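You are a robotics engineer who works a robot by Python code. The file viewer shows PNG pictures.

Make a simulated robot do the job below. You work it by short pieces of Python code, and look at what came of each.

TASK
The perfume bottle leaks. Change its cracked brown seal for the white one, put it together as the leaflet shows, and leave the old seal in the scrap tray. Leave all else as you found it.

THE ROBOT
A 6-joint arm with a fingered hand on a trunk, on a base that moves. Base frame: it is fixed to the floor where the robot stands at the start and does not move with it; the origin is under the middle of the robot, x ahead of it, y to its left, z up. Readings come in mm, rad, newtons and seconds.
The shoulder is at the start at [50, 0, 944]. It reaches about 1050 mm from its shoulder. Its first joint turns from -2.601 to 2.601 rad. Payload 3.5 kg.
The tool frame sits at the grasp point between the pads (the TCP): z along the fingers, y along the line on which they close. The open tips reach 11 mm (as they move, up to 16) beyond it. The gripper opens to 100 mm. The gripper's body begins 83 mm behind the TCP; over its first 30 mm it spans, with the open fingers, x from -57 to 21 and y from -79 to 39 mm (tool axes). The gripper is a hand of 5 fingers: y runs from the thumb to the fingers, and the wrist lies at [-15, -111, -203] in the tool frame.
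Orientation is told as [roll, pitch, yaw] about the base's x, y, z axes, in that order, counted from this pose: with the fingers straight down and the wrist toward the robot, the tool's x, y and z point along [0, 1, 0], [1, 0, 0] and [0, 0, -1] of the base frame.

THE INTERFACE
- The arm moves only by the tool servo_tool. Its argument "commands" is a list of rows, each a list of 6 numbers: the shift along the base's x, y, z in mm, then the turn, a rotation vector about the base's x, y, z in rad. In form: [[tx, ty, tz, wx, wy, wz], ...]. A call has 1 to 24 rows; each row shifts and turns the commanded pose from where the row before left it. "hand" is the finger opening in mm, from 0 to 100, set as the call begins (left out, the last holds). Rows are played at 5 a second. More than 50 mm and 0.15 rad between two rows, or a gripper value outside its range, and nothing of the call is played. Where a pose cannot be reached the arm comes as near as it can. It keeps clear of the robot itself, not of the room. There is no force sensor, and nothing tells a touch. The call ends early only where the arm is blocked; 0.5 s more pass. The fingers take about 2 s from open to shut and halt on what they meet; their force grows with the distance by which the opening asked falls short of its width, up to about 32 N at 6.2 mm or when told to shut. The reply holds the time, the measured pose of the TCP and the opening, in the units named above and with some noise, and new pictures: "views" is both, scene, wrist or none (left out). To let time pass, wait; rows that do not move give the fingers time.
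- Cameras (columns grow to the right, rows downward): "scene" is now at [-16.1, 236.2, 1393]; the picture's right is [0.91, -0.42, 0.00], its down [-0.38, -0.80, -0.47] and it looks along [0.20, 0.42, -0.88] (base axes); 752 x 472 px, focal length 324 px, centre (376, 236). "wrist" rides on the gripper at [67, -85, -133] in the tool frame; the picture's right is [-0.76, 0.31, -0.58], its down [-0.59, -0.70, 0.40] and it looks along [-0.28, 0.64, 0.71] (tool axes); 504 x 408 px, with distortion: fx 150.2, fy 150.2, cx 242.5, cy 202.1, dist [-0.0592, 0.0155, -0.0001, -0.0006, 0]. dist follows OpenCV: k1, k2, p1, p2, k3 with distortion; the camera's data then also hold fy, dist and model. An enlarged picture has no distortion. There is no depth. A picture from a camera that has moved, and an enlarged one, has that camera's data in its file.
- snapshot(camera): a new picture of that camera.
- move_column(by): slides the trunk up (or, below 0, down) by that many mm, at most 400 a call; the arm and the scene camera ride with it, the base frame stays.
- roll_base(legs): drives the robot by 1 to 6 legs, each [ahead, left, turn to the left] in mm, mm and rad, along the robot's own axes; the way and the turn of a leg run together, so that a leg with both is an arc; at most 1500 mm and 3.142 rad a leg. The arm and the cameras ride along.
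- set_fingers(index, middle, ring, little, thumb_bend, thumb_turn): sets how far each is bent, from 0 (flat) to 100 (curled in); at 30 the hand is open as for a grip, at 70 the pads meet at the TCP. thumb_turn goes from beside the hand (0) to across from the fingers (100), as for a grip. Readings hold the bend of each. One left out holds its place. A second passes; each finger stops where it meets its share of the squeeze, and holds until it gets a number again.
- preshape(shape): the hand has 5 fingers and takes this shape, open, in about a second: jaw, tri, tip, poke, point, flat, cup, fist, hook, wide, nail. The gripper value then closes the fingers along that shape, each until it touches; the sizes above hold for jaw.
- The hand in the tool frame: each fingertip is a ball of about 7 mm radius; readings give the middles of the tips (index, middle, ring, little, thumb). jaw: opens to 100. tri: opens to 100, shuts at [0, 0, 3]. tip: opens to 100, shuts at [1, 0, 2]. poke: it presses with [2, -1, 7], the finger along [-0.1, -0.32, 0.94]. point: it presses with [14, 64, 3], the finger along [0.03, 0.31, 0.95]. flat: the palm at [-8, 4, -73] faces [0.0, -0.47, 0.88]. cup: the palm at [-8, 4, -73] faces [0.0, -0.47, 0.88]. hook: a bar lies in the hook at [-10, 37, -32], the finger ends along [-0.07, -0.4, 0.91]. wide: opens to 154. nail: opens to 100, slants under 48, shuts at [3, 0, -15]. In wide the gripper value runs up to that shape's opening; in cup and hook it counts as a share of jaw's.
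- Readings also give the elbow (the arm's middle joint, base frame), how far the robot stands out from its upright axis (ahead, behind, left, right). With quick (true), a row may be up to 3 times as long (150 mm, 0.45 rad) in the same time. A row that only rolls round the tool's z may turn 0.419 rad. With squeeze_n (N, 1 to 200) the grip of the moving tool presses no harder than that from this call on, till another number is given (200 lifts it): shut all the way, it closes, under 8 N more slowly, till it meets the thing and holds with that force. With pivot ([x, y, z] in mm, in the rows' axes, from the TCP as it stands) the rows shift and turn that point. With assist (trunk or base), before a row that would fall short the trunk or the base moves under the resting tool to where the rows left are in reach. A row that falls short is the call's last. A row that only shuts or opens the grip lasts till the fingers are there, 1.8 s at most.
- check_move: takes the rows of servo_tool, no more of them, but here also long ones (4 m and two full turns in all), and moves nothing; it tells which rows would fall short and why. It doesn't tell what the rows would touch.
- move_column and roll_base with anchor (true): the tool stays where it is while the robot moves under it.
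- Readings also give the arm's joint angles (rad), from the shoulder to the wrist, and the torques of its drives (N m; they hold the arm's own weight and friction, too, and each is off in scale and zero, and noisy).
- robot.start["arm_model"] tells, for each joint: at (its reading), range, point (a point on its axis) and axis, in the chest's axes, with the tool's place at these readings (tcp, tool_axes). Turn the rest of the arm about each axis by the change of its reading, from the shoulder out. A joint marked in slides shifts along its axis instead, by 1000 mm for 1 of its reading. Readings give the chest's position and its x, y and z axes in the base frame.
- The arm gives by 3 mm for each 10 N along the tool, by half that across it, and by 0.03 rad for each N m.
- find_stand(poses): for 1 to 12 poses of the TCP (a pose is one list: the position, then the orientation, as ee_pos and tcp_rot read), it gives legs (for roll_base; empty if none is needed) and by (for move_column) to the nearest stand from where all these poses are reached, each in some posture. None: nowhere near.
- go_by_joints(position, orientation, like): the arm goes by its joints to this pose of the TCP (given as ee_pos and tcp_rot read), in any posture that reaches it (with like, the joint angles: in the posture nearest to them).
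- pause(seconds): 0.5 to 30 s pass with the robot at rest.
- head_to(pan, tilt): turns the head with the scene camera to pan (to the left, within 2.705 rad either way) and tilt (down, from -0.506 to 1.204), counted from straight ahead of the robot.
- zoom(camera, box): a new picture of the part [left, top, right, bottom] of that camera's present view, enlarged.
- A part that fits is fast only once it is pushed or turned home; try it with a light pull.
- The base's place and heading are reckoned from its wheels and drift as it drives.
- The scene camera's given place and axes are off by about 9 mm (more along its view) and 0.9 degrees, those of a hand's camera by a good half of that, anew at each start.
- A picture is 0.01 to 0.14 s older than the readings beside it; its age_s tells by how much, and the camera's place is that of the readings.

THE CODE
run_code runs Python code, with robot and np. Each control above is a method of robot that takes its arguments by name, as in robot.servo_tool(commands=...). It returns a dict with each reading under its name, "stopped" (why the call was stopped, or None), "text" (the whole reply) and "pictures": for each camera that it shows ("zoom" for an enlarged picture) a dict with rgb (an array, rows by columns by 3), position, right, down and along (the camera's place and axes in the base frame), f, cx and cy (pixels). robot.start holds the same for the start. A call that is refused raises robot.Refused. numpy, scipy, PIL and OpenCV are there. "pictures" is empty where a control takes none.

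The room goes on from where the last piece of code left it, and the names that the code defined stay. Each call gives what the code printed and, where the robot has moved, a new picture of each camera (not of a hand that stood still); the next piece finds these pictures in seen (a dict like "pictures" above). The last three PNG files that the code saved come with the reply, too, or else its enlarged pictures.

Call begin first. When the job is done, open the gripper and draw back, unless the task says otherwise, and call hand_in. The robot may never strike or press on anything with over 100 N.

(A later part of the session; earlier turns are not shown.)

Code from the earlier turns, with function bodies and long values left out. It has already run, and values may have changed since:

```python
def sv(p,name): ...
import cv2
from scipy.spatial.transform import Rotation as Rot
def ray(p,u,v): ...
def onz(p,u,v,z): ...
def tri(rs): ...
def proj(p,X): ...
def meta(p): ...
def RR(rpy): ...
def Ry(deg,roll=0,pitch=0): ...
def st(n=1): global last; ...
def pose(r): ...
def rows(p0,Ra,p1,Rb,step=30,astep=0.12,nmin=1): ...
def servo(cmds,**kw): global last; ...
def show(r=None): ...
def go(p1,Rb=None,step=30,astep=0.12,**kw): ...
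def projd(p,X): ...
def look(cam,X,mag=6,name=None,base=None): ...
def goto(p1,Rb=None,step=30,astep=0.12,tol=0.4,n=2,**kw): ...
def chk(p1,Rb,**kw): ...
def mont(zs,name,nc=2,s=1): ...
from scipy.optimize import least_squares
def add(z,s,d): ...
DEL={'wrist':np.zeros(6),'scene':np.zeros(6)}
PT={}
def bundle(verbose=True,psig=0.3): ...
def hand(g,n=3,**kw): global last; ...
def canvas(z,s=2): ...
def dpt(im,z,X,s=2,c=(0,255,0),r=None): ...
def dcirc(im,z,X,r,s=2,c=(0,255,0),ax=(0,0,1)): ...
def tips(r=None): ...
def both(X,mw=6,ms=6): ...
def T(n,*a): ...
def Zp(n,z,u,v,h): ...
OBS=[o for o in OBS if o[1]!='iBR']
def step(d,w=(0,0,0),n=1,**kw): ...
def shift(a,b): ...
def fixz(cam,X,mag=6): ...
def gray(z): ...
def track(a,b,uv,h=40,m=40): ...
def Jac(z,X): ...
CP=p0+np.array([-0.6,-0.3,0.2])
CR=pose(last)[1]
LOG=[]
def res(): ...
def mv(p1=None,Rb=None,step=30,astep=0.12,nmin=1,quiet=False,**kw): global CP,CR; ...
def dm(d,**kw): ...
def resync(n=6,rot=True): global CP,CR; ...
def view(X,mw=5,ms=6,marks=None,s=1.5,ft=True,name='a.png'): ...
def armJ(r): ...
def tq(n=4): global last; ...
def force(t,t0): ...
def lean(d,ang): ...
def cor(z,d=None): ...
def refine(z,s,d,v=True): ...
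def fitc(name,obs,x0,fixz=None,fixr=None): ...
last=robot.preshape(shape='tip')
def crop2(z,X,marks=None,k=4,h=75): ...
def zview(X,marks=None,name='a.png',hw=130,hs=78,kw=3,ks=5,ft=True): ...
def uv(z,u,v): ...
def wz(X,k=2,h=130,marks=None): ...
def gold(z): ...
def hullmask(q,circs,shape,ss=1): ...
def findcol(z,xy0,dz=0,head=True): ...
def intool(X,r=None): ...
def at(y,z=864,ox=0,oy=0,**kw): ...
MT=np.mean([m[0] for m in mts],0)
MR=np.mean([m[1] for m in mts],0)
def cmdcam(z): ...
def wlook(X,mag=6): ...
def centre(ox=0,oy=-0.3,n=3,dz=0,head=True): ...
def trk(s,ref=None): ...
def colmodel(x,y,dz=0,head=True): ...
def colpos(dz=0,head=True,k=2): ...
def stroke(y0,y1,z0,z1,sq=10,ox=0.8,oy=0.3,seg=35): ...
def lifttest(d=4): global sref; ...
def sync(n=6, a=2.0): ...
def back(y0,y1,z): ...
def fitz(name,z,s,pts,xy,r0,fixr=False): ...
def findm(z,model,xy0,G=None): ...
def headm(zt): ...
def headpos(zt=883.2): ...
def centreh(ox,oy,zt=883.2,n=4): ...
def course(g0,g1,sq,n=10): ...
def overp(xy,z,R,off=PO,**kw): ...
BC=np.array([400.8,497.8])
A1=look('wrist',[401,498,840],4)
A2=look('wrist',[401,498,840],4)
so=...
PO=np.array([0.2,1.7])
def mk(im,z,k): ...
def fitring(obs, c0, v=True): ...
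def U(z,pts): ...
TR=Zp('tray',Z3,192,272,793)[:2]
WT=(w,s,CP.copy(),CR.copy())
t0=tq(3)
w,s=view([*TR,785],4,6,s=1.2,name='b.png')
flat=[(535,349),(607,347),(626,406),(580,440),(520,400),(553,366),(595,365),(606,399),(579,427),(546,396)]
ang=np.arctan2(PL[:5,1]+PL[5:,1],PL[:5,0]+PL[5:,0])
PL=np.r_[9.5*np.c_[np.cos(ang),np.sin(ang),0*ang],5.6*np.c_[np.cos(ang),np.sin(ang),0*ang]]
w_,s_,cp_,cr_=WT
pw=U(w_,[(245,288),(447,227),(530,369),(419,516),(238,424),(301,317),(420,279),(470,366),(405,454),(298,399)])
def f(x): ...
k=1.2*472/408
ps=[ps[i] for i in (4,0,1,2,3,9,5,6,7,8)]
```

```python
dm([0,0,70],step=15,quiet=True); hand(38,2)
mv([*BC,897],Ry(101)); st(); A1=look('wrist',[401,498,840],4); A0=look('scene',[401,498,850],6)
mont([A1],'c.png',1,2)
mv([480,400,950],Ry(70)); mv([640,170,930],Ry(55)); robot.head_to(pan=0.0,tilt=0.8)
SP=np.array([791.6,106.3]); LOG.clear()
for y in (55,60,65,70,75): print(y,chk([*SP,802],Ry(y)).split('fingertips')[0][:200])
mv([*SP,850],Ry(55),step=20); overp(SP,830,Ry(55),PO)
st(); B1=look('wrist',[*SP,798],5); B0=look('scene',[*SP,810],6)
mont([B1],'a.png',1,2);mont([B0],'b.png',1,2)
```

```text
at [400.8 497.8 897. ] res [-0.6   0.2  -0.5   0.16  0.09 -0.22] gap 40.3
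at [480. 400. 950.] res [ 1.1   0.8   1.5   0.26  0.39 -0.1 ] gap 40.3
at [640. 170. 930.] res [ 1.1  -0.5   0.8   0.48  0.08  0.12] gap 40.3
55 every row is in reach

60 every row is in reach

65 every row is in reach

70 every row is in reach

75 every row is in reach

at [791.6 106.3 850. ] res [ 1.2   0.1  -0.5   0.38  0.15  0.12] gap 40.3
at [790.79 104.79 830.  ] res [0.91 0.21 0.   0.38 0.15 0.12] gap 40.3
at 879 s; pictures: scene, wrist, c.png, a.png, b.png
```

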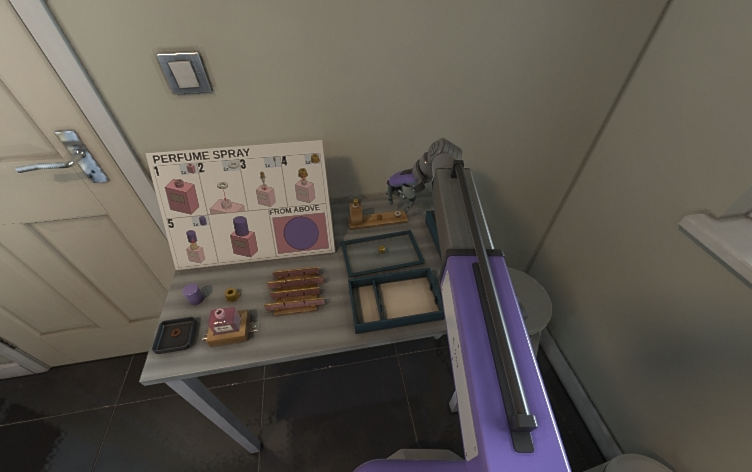

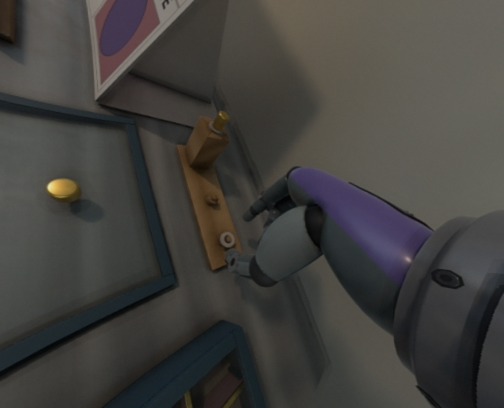

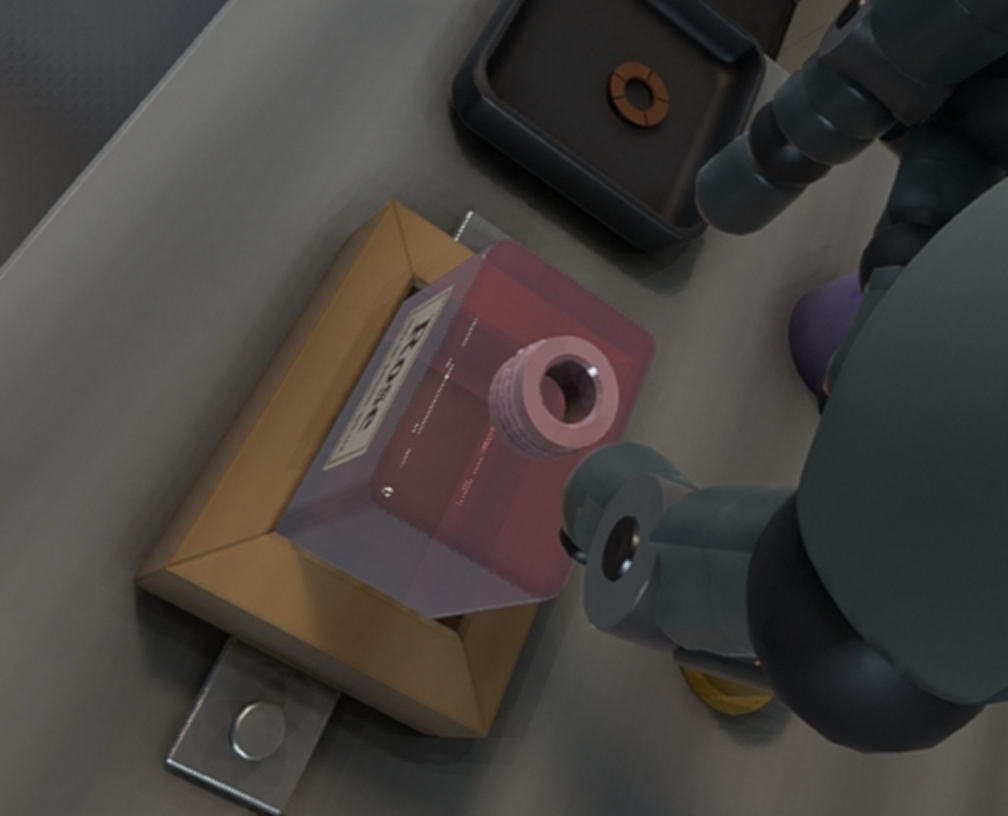

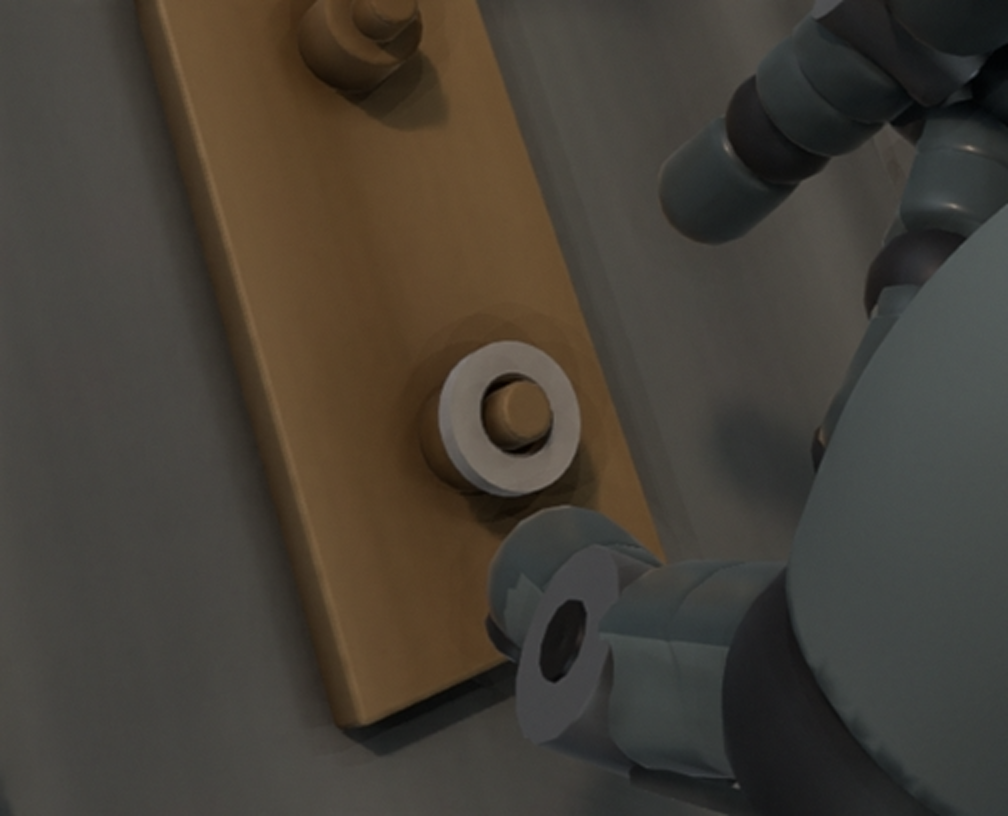

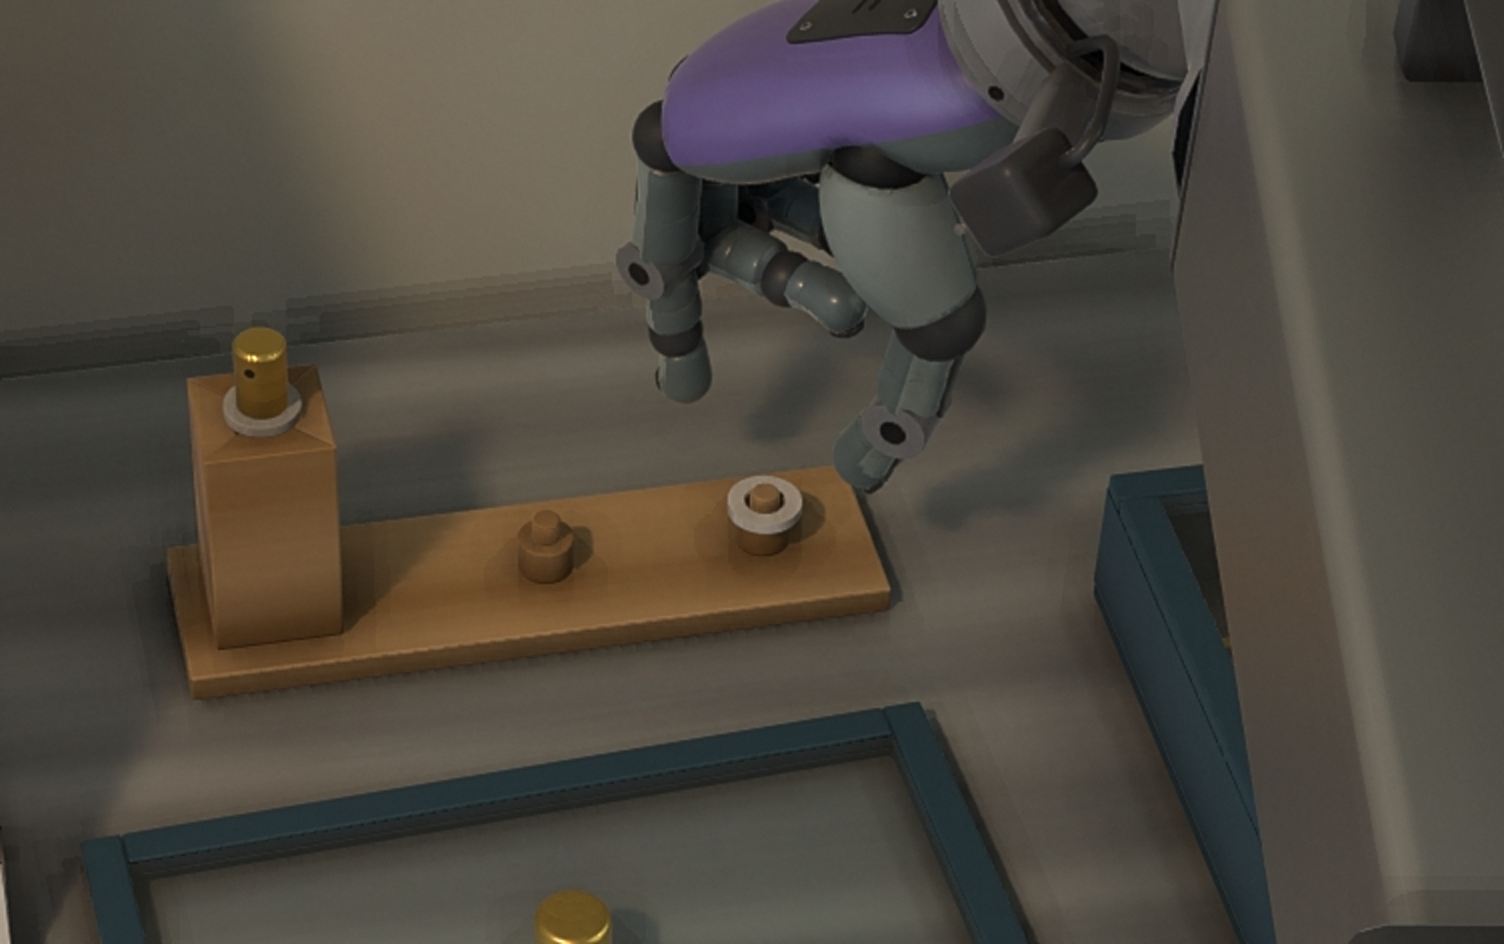

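```python
def white(z):
    h=cv2.cvtColor(np.asarray(z['rgb']).astype('uint8'),cv2.COLOR_RGB2HSV).astype(float)
    return np.clip((50-h[...,1])/20,0,1)*np.clip((h[...,2]-88)/12,0,1)
def ringm(zt): return lambda x,y:[[((x,y,zt),9.6),((x,y,zt-3),9.6)]]
def ringpos(zt,xy0=None):
    xy0=CP[:2] if xy0 is None else xy0
    w=wlook([*xy0,zt]); xy=findm(w,ringm(zt),xy0,white(w))
    def m(im,z,k): dcirc(im,z,[*xy,zt],9.6,k)
    return xy,w,crop2(w,[*xy0,zt],m,2,110)[0]
hand(44,2); ims=[];rs=[]
for y in (70,45,20,-5,20,45,70):
    overp(SP,818,Ry(y),PO,quiet=True); st(); xy,w,im=ringpos(798,SP); ims.append(im); q=cor(w)
    d=np.r_[xy,798]-q['position']; rs.append((q['position'],d/np.linalg.norm(d))); print(y,xy,res())
X,e=tri(rs); print(X,np.round(e,2)); print(np.mean(LOG[-7:],0))
mont(ims[:4],'a.png',4)
```

```text
70 [791.25 108.3 ] [ 1.79 -1.13 -0.6   0.13  0.2   0.07]
45 [792.6  107.45] [-0.74 -0.86 -0.5   0.12  0.2  -0.08]
20 [792.75 106.1 ] [ 1.23 -0.63  0.1   0.42 -0.15  0.28]
-5 [792.25 104.95] [ 0.41 -0.25 -0.1   0.24  0.15 -0.04]
20 [792.6  106.65] [ 0.03 -1.23  0.4   0.17 -0.12 -0.06]
45 [792.95 107.8 ] [ 0.36 -0.96 -0.6  -0.08 -0.08  0.15]
70 [791.75 109.3 ] [ 1.09 -1.23 -0.9   0.    0.   -0.04]
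[789.57 107.34 802.27] [0.9  0.19 0.31 0.49 0.37 0.31 0.56]
[ 0.67 -0.91 -0.34  0.15  0.08  0.06]
at 891 s; pictures: scene, wrist, a.png
```

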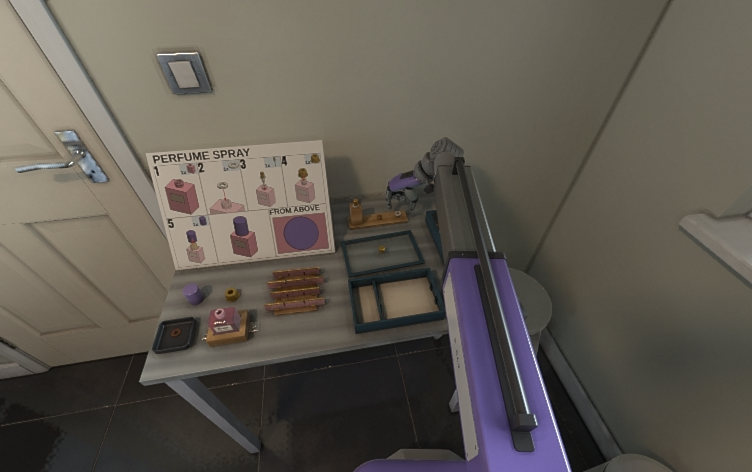

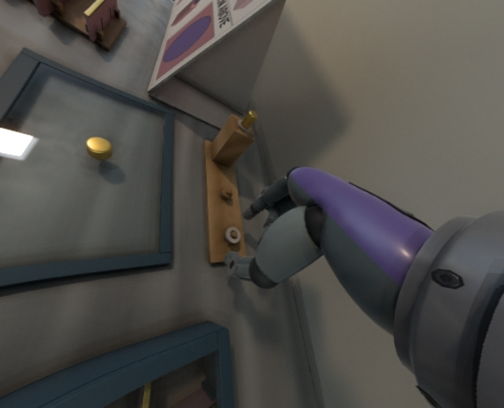

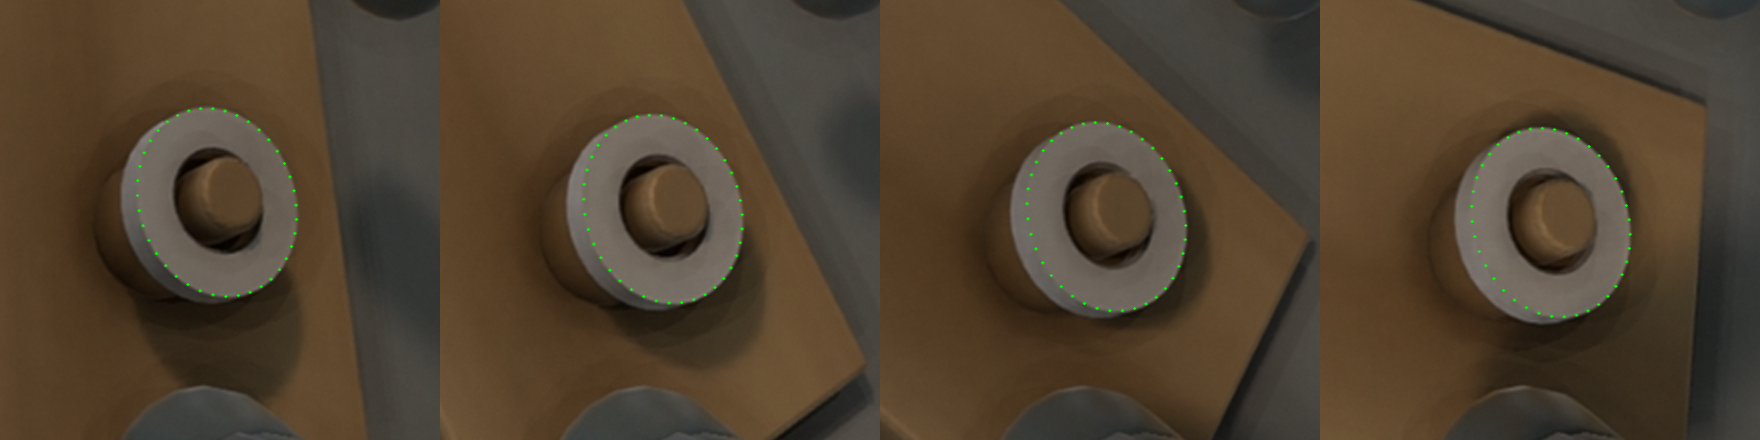

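```python
resync(7)
R=Ry(11); P0=np.r_[785.7,134.4,0]-R[:,1]*19.3
mv([P0[0],P0[1],825],R); hand(24,3); mv([P0[0],P0[1],806],step=5); dm([0,0,-2],quiet=True); t0=tq(4); LOG.clear()
for i in range(16):
    dm([0,0,-0.8],quiet=True); F=force(tq(3),t0); print(CP[2].round(1),res()[2].round(1),F[:3],last['fingertips'][0])
    if F[2]<-2.0: break
print(np.mean(LOG,0))
w,s=view(CP,4,6,s=1.2)
dm([0,0,25],step=6)
```

```text
resync [ 0.67 -0.91 -0.34  0.15  0.08  0.06]
at [766.75 130.72 825.  ] res [0.15 0.88 1.1  0.   0.29 0.  ] gap 43.1
at [766.75 130.72 806.  ] res [-0.75 -0.32  1.2  -0.08  0.39  0.17] gap 22.1
803.2 1.7 [ 0.07 -0.02  0.09] [-0.4, 18.8, 3.7]
802.4 0.4 [-0.01 -0.19  0.5 ] [-0.4, 18.8, 3.7]
801.6 0.5 [-0.24 -0.1   0.48] [-0.4, 18.8, 3.7]
800.8 -0.4 [-0.31 -0.3   0.66] [-0.4, 18.8, 3.7]
800.0 0.4 [-0.16 -0.13 -0.22] [-0.4, 18.8, 3.7]
799.2 0.1 [-0.43 -0.05  0.29] [-0.4, 18.8, 3.7]
798.4 0.9 [-0.71 -0.28 -1.82] [-0.2, 18.7, 3.8]
797.6 1.6 [-0.92 -0.52 -3.81] [1.0, 18.8, 3.8]
[-0.75 -0.14  0.59 -0.1   0.36  0.17]
at [766.75 130.72 822.6 ] res [-1.05 -0.32  0.2  -0.19  0.37  0.23] gap 23.2
at 911 s; pictures: scene, wrist, a.png
```

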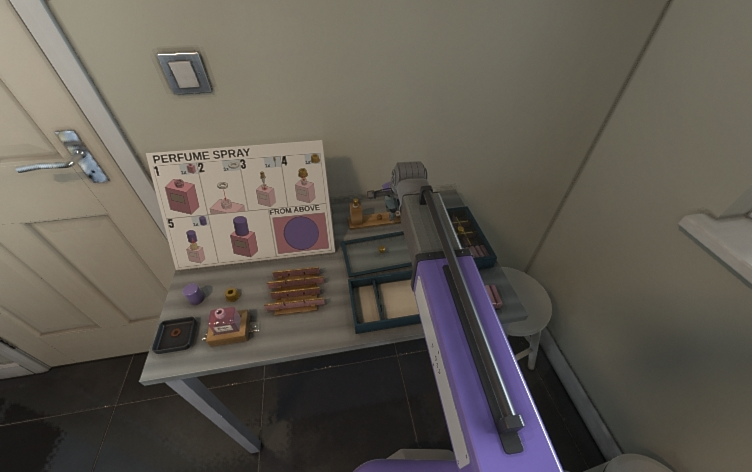

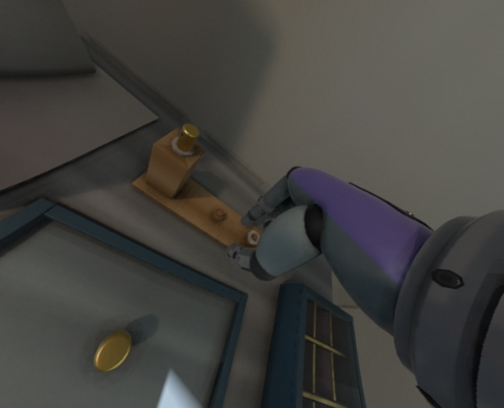

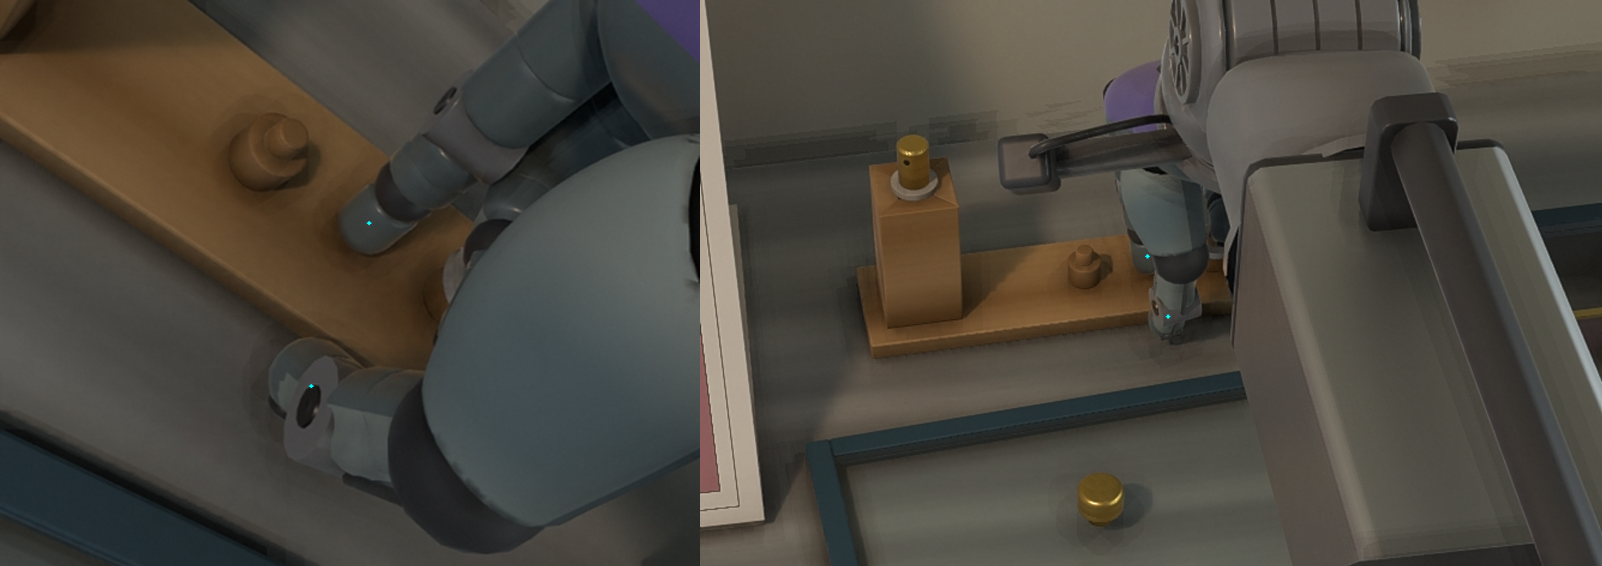

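```python
DEL0={k:v.copy() for k,v in DEL.items()}; PT0={k:v.copy() for k,v in PT.items()}
ys=(70,45,20,-5,20,45,70); eb=np.array([0.67,-0.91,-0.34]); rb=Rot.from_rotvec(np.radians([0.15,0.08,0.06])).as_matrix()
for y,(o,d) in zip(ys,rs):
    R=Ry(y); p=np.r_[SP,818]-R[:,0]*PO[0]-R[:,1]*PO[1]
    z=dict(cam='wrist',f=860.,cx=0.,cy=0.,position=p+R@MT); z['right'],z['down'],z['along']=(R@MR).T
    u=proj(cor(z),o+d*190)
    R=rb@R; z['position']=p+eb+R@MT; z['right'],z['down'],z['along']=(R@MR).T
    OBS.append((z,'seal',u[0],u[1]))
add(A1,2,dict(FL=(394,200),FR=(157,570),BR=(487,737),sR=(260,730),pRf=(167,763),pLf=(471,212),iFR=(274,530),iFL=(415,274)))
add(A2,2,dict(BL=(328,204),FL=(167,524),FR=(557,681),sL=(163,348),pLf=(81,385),pLb=(143,281),iFL=(264,484),iBL=(355,286),iFR=(522,592)))
A2.pop('fix',None)
add(B1,2,dict(bFR=(358,725),peg2=(525,408)))
add(B0,2,dict(PBL=(187,379),PBR=(317,366),PFR=(337,446),PFL=(204,461),peg1=(545,518),seal=(765,499),peg2=(765,491),bFL=(192,682),bFR=(890,589)))
def bundle2(psig=0.6):
    names=sorted({o[1] for o in OBS}); names=[n for n in names if sum(o[1]==n for o in OBS)>1]
    obs=[o for o in OBS if o[1] in names]; views=[]
    for o in obs:
        if not any(o[0] is v for v in views): views.append(o[0])
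    vi=[[i for i,v in enumerate(views) if v is o[0]][0] for o in obs]; ni=[names.index(o[1]) for o in obs]
    X0=np.array([PT[n] for n in names]); bi=[names.index(n) for n in ('bFL','bFR','bBR')]
    def f(x):
        D={'wrist':x[:6],'scene':x[6:12]}; X=x[12:12+3*len(names)].reshape(-1,3); V=x[12+3*len(names):].reshape(-1,6)
        C=[cor(v,D[v['cam']]+V[i]) for i,v in enumerate(views)]
        e=[(proj(C[i],X[j])-o[2:])/0.8 for i,j,o in zip(vi,ni,obs)]
        return np.r_[np.ravel(e),x[:3]/4,x[3:6]/0.007,x[6:9]/7,x[9:12]/0.012,(V[:,:3]/psig).ravel(),(V[:,3:]/0.002).ravel(),(X[bi,2].mean()-789.2)/0.6]
    x0=np.r_[DEL['wrist'],DEL['scene'],X0.ravel(),np.zeros(6*len(views))]
    s=least_squares(f,x0,x_scale='jac',max_nfev=12)
    e=s.fun[:2*len(obs)]*0.8; print('rms',np.sqrt((e**2).mean()),'cost',s.cost)
    for c,k in (('wrist',0),('scene',6)): print(c,s.x[k:k+3],np.degrees(s.x[k+3:k+6]))
    P={n:s.x[12+3*i:15+3*i] for i,n in enumerate(names)}
    for n in ('FL','FR','BR','sL','cap','PFL','bFL','bFR','seal','peg2'): print(n,P[n],P[n]-PT0[n])
    V=s.x[12+3*len(names):].reshape(-1,6); print('view sd',V[:,:3].std(0),np.degrees(V[:,3:].std(0)))
    return {'wrist':s.x[:6],'scene':s.x[6:12]},P
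D2,P2=bundle2()
```

```text
rms 0.5904983050109942 cost 118.51845713801515
wrist [-0.53 -3.62  2.52] [-0.34  0.22 -0.25]
scene [8.76 8.54 4.83] [ 0.53 -0.65 -0.62]
FL [362.78 530.51 806.51] [ 0.23 -0.24  2.94]
FR [377.62 451.98 807.01] [-0.13 -0.41  2.79]
BR [442.29 464.79 807.33] [-0.19 -0.3   3.25]
sL [392.55 548.7  786.15] [ 0.08 -0.3   3.03]
cap [402.32 497.65 893.61] [ 0.02 -0.3   2.42]
PFL [747.65 244.6  850.05] [ 0.07 -0.58  3.26]
bFL [737.33 250.24 788.13] [ 0.32 -0.6   3.07]
bFR [771.95  74.56 789.44] [-0.77  0.34  4.04]
seal [790.58 106.36 802.54] [-0.88  0.13  4.4 ]
peg2 [790.6  106.59 804.94] [-1.06  0.32  4.95]
view sd [0.41 0.25 0.31] [0.05 0.06 0.05]
at 911 s; pictures: none, as the robot has not moved
```

```python
def conv(tl,zt_old,dz=2.6):
    z=dict(cam='wrist',f=860.,cx=0.,cy=0.,position=MT.copy()); z['right'],z['down'],z['along']=MR.T
    u=proj(cor(z,DEL0['wrist']),[tl[0],tl[1],zt_old]); return onz(cor(z,D2['wrist']),*u,zt_old-dz)
print('collar ok',conv([1.3,1.3],3),'collar bad',conv([-1.2,1.6],3),'pump',conv([0.11,2.06],3))
DEL.update(D2); PT.update(P2)
SP=PT['seal'][:2].copy(); ZS=802.5
PO=np.array([0.7,0.2])
mv([*SP,825],Ry(65)); hand(36,2); LOG.clear()
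for z in (821,817,813,810,807): overp(SP,z,Ry(65),PO,quiet=True)
resync(5); overp(SP,804.8,Ry(65),PO)
for i in range(3):
    xy,w,im=ringpos(ZS); tl=(CR.T@(np.r_[xy,CP[2]]-CP))[:2]; print(xy,tl,res())
    e=tl-PO
    if np.abs(e).max()<0.4 or i==2: break
    dm((CR[:,0]*e[0]+CR[:,1]*e[1])*0.8,quiet=True)
def mk(im,z,k): dcirc(im,z,[*SP,ZS],9.6,k)
w,s=zview([*SP,ZS],mk)
```

```text
collar ok [1.59 0.57 0.4 ] collar bad [-0.9   0.86  0.4 ] pump [0.4  1.33 0.4 ]
at [790.58 106.36 825.  ] res [ 0.32 -0.86  1.3  -0.21  0.1   0.03] gap 23.2
resync [ 0.41  0.17  0.44 -0.11  0.03  0.03]
at [791.13 105.89 804.8 ] res [-0.03  0.61 -0.5  -0.1   0.05  0.03] gap 34.7
[790.78 106.19] [0.44 0.12] [-0.03  0.61 -0.5  -0.1   0.05  0.03]
at 918 s; pictures: scene, wrist, a.png
```

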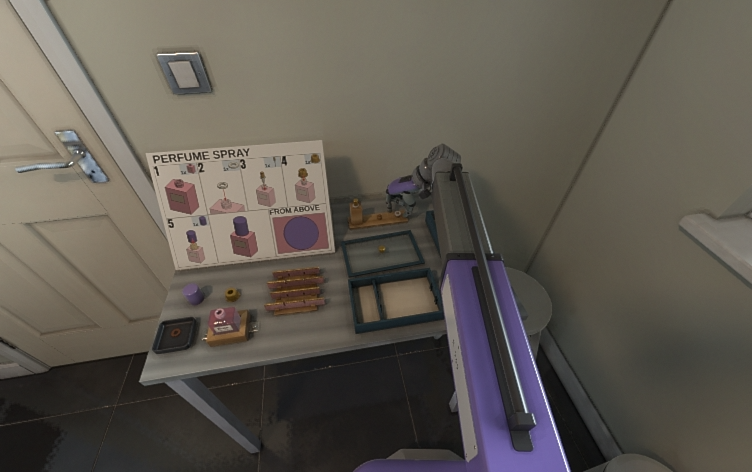

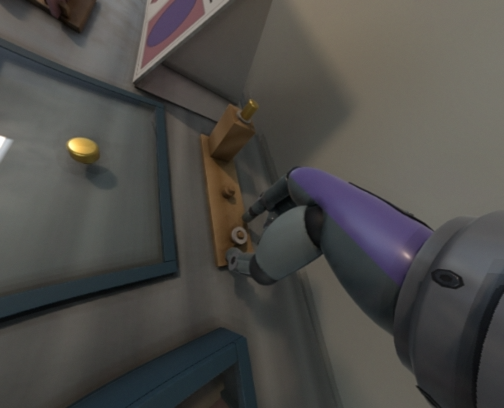

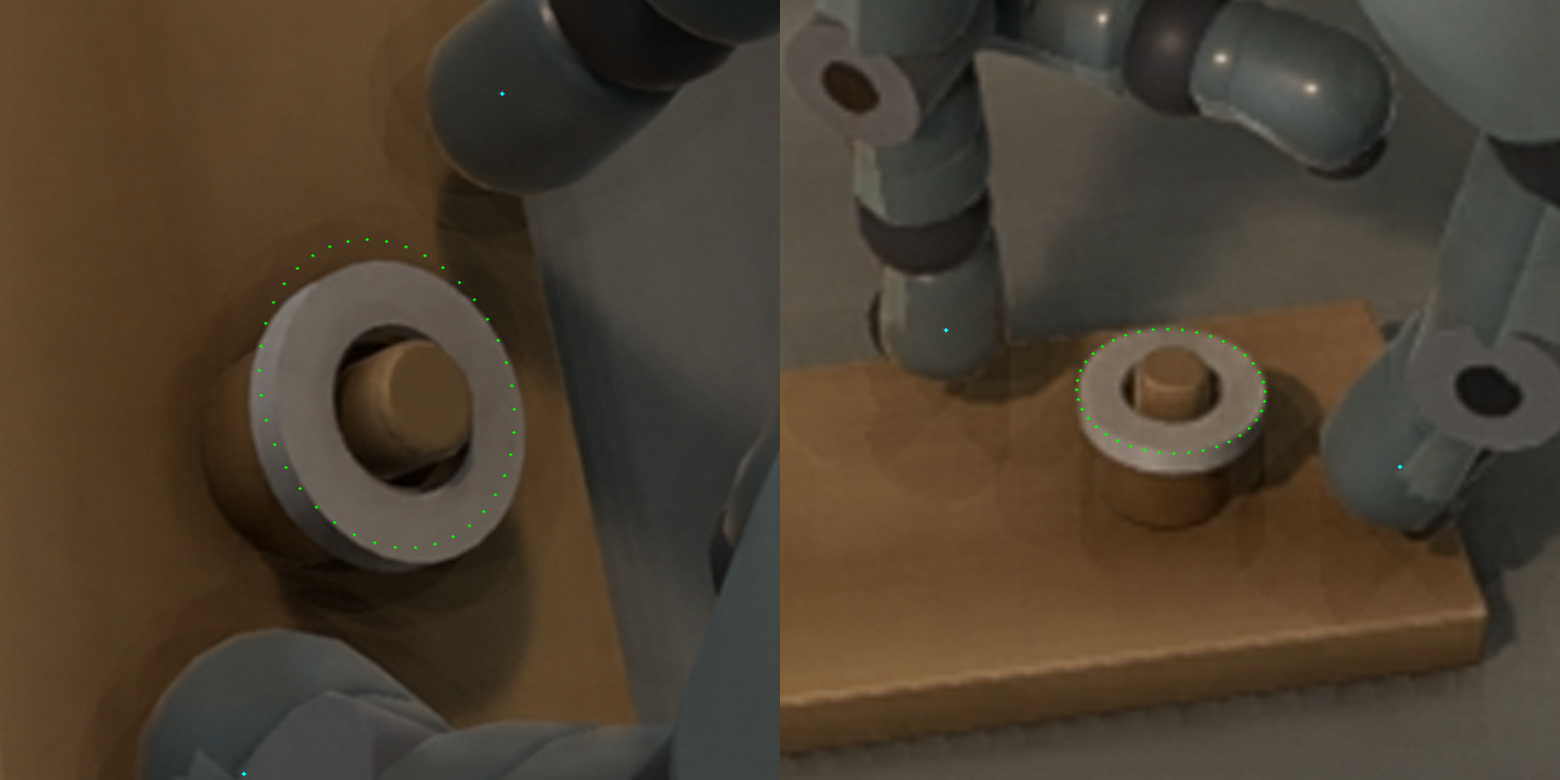

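```python
dm(-CR[:,1]*0.6+[0,0,-0.5],quiet=True)
hand(17,2,squeeze_n=4); print(last['finger_gap'],last['fingertips']); hand(17,3); print(last['finger_gap'],last['fingertips'],res())
w,s=zview([*SP,ZS],mk)
```

```text
14.5 [[0.8, 14.6, 2.3], [-9.4, -15.2, -39.5], [-23.0, -18.2, -48.1], [-32.2, -17.0, -56.0], [0.5, -16.0, 2.7]]
16.8 [[0.7, 14.9, 3.3], [-8.2, -13.3, -35.1], [-23.8, -18.2, -43.2], [-33.2, -16.2, -51.2], [1.0, -16.3, 2.7]] [ 0.02  0.76 -0.2  -0.1   0.05  0.03]
at 921 s; pictures: scene, wrist, a.png
```

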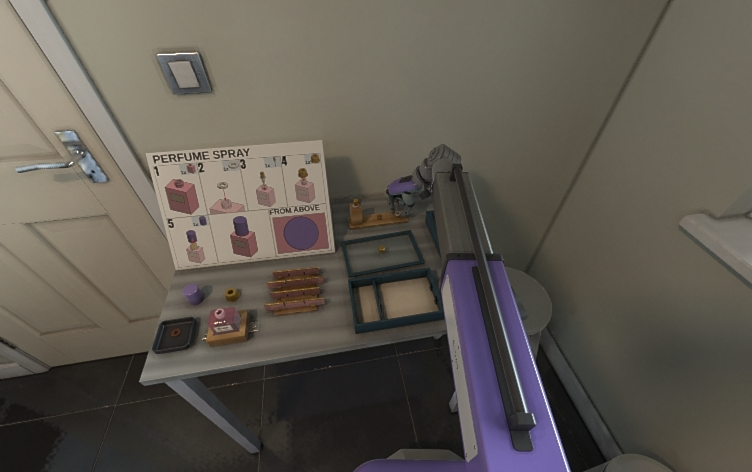

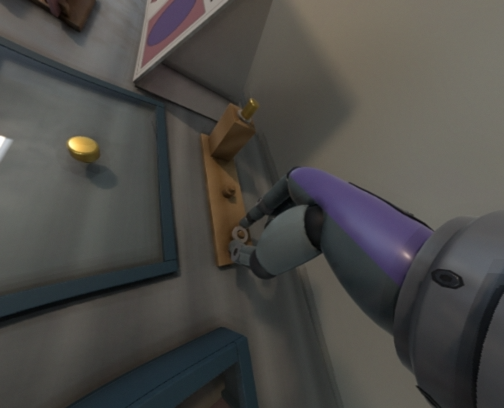

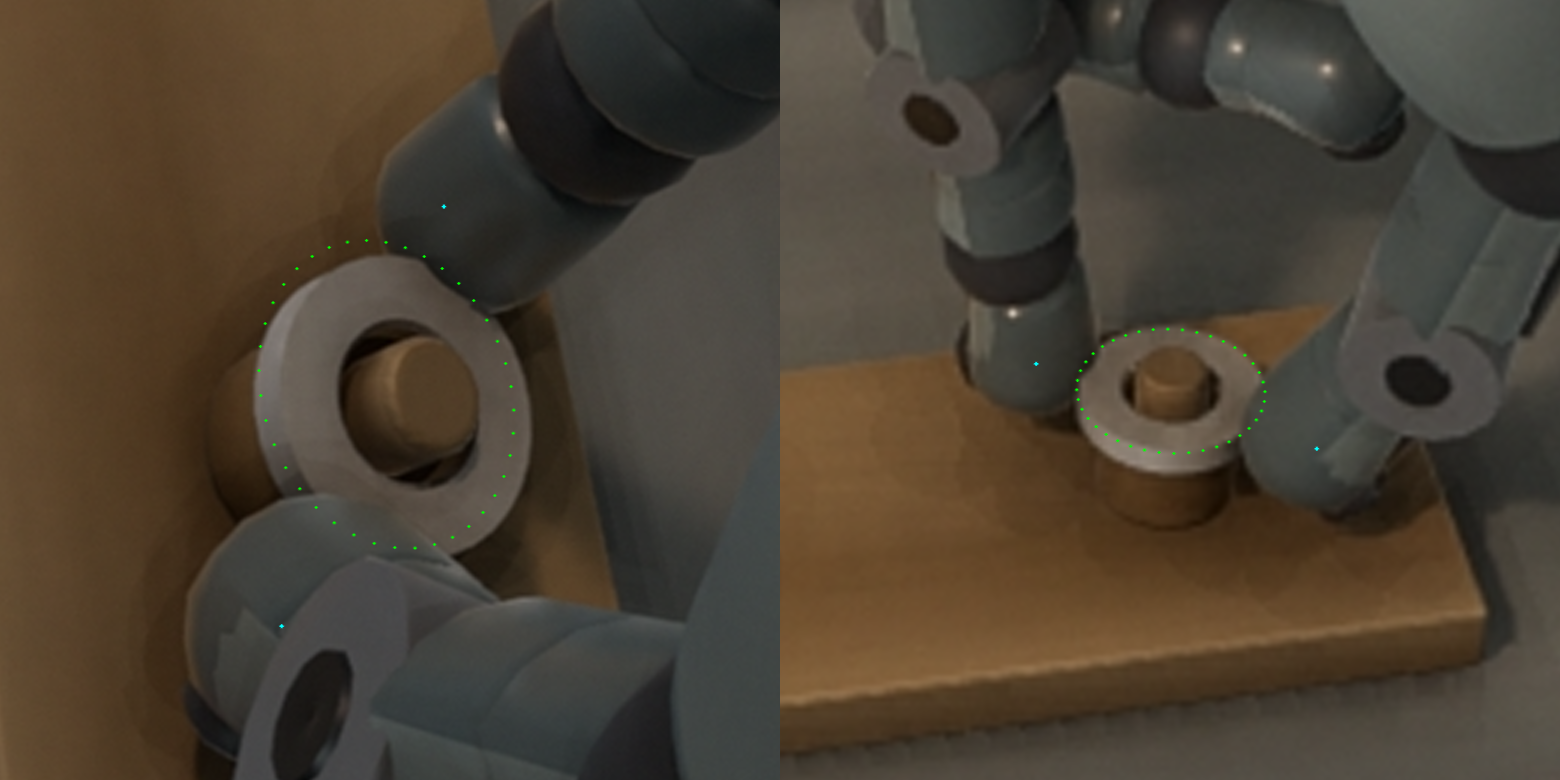

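```python
dm([0,0,3],step=1.5); st(); w,s=zview([*SP,ZS+3],name='a.png',ft=False)
last=robot.pause(seconds=4); print(last['finger_gap'],last['fingertips']); w,s=zview([*SP,ZS+3],name='b.png',ft=False)
```

```text
at [790.88 105.34 807.3 ] res [-0.38  0.06 -0.7  -0.13 -0.    0.03] gap 16.4
16.4 [[0.7, 14.9, 3.3], [-8.3, -12.9, -33.9], [-24.0, -16.7, -43.2], [-33.2, -16.2, -51.2], [1.0, -16.4, 3.1]]
at 926 s; pictures: scene, wrist, a.png, b.png
```

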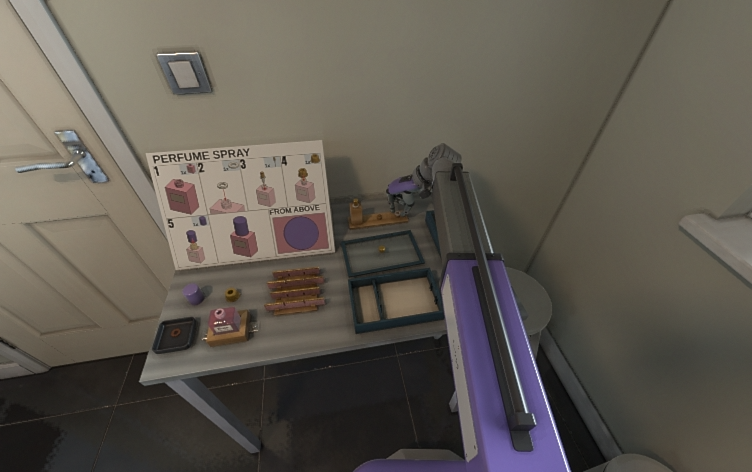

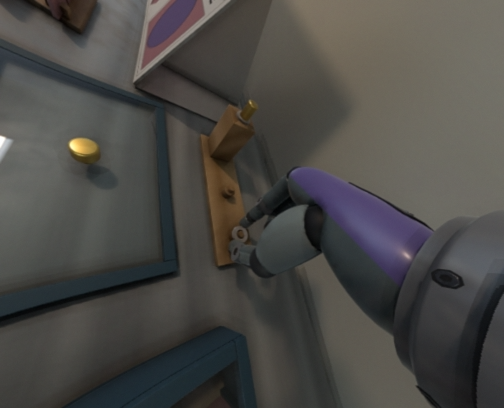

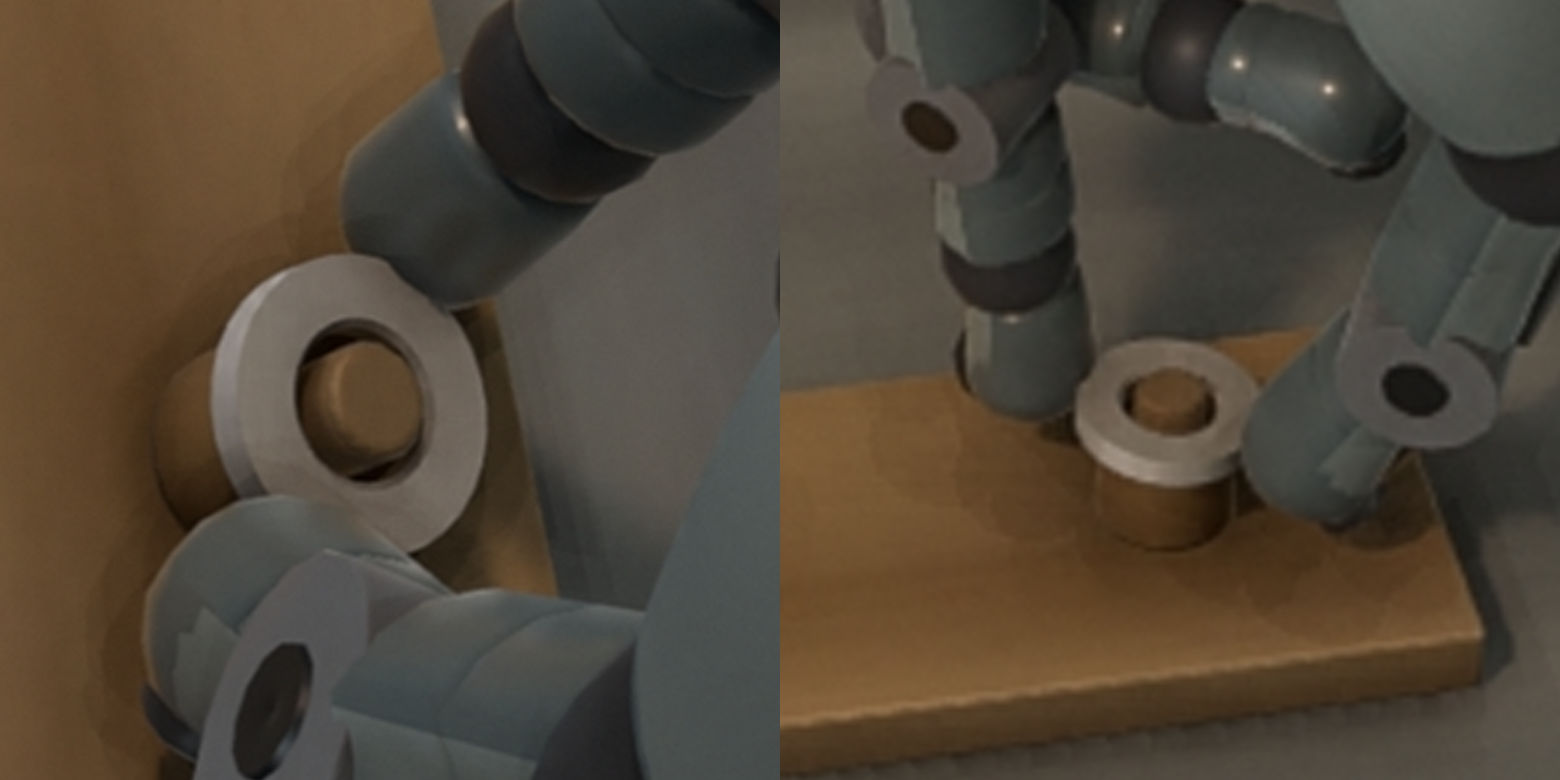

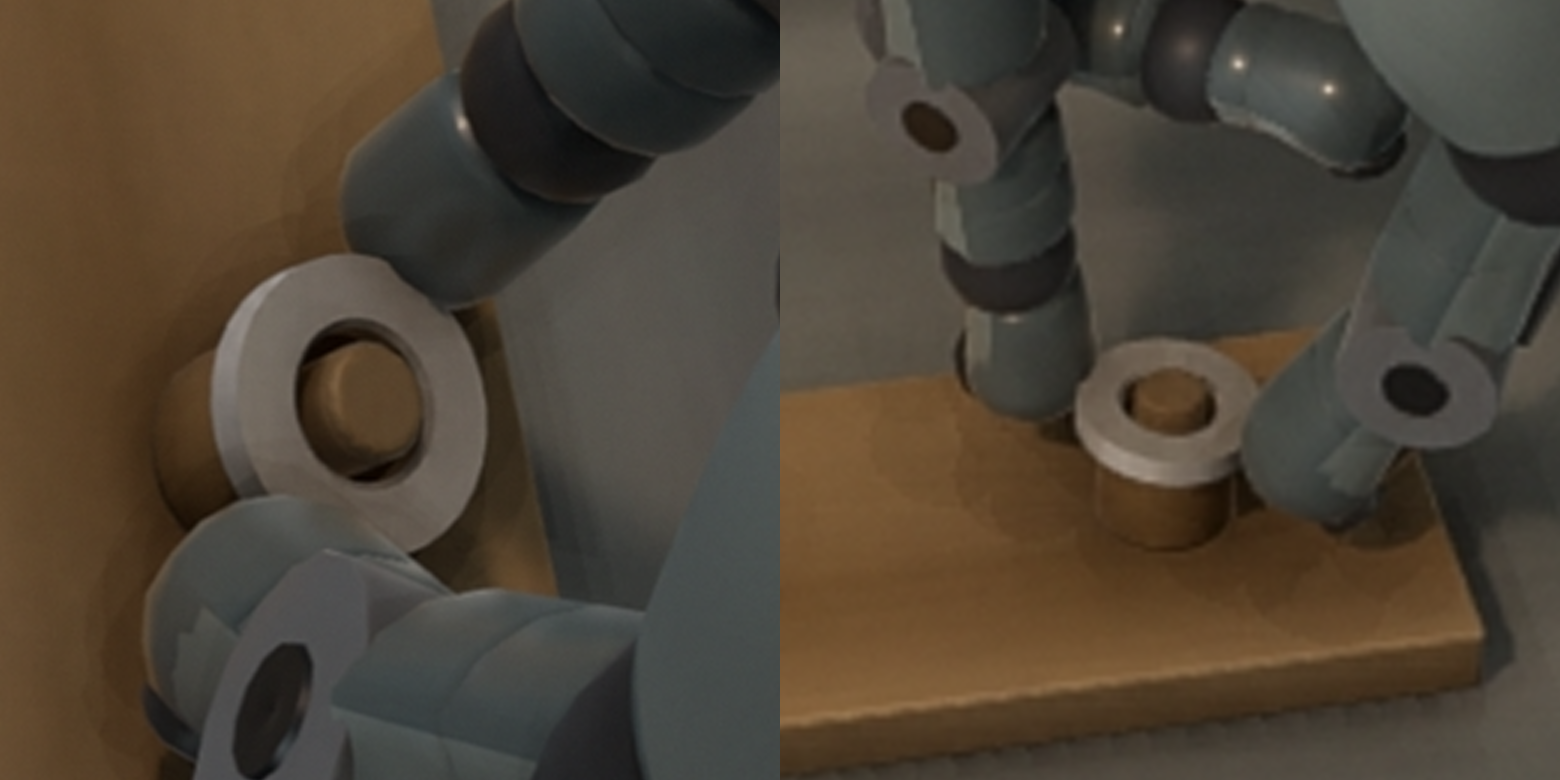

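```python
dm([0,0,8],step=2,quiet=True); dm([0,0,30],step=8,quiet=True)
w,s=zview(CP-[0,0,2],name='c.png',ft=False)
A1.pop('fix',None)
refine(A1,2,dict(FL=(394,200),FR=(157,570),BR=(487,737),sR=(260,730),pRf=(167,763),pLf=(471,212),iFR=(274,530),iFL=(415,274)))
NK=fitc('neck',[(A1,2,[(519,390),(530,355),(565,336),(600,349),(620,392),(608,432),(572,451),(535,432)])],[402,498,861,9],fixz=861.0)
fitc('bore',[(A1,2,[(539,388),(566,355),(597,390),(571,425)])],[402,498,861,5],fixz=861.0)
mv([690,140,900],step=15,quiet=True); mv([540,320,905],Ry(80),step=15,astep=0.06,quiet=True); robot.head_to(pan=0.6,tilt=0.95)
PO=np.array([0.5,0.8]); LOG.clear()
overp(NK[:2],900,Ry(101),PO,step=15,astep=0.06)
for z in (895,890,886,882,879): overp(NK[:2],z,Ry(101),PO,quiet=True)
resync(6); overp(NK[:2],878,Ry(101),PO); print(last['finger_gap'],last['fingertips'])
def mk(im,z,k): dcirc(im,z,NK[:3],9.6,k)
w,s=zview([*NK[:2],868],mk,ft=False)
```

```text
fix [-0.43  0.9   1.67] [-0.04 -0.16  0.  ] rms 0.9796111484860793
neck [401.67 497.38 861.     9.3 ] rms 0.12
bore [401.1  497.38 861.     5.5 ] rms 0.09
at [402.31 496.69 900.  ] res [-1.61 -0.69  0.3  -0.28  0.24 -0.05] gap 16.2
resync [-1.63 -1.14 -0.32 -0.19  0.26 -0.05]
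at [402.31 496.69 878.  ] res [-0.41  1.11  1.5  -0.03 -0.12  0.01] gap 16.2
16.2 [[0.7, 14.9, 3.3], [-8.3, -12.9, -33.9], [-24.0, -16.7, -43.2], [-33.2, -16.2, -51.2], [1.0, -16.4, 3.1]]
at 943 s; pictures: scene, wrist, c.png, a.png
```

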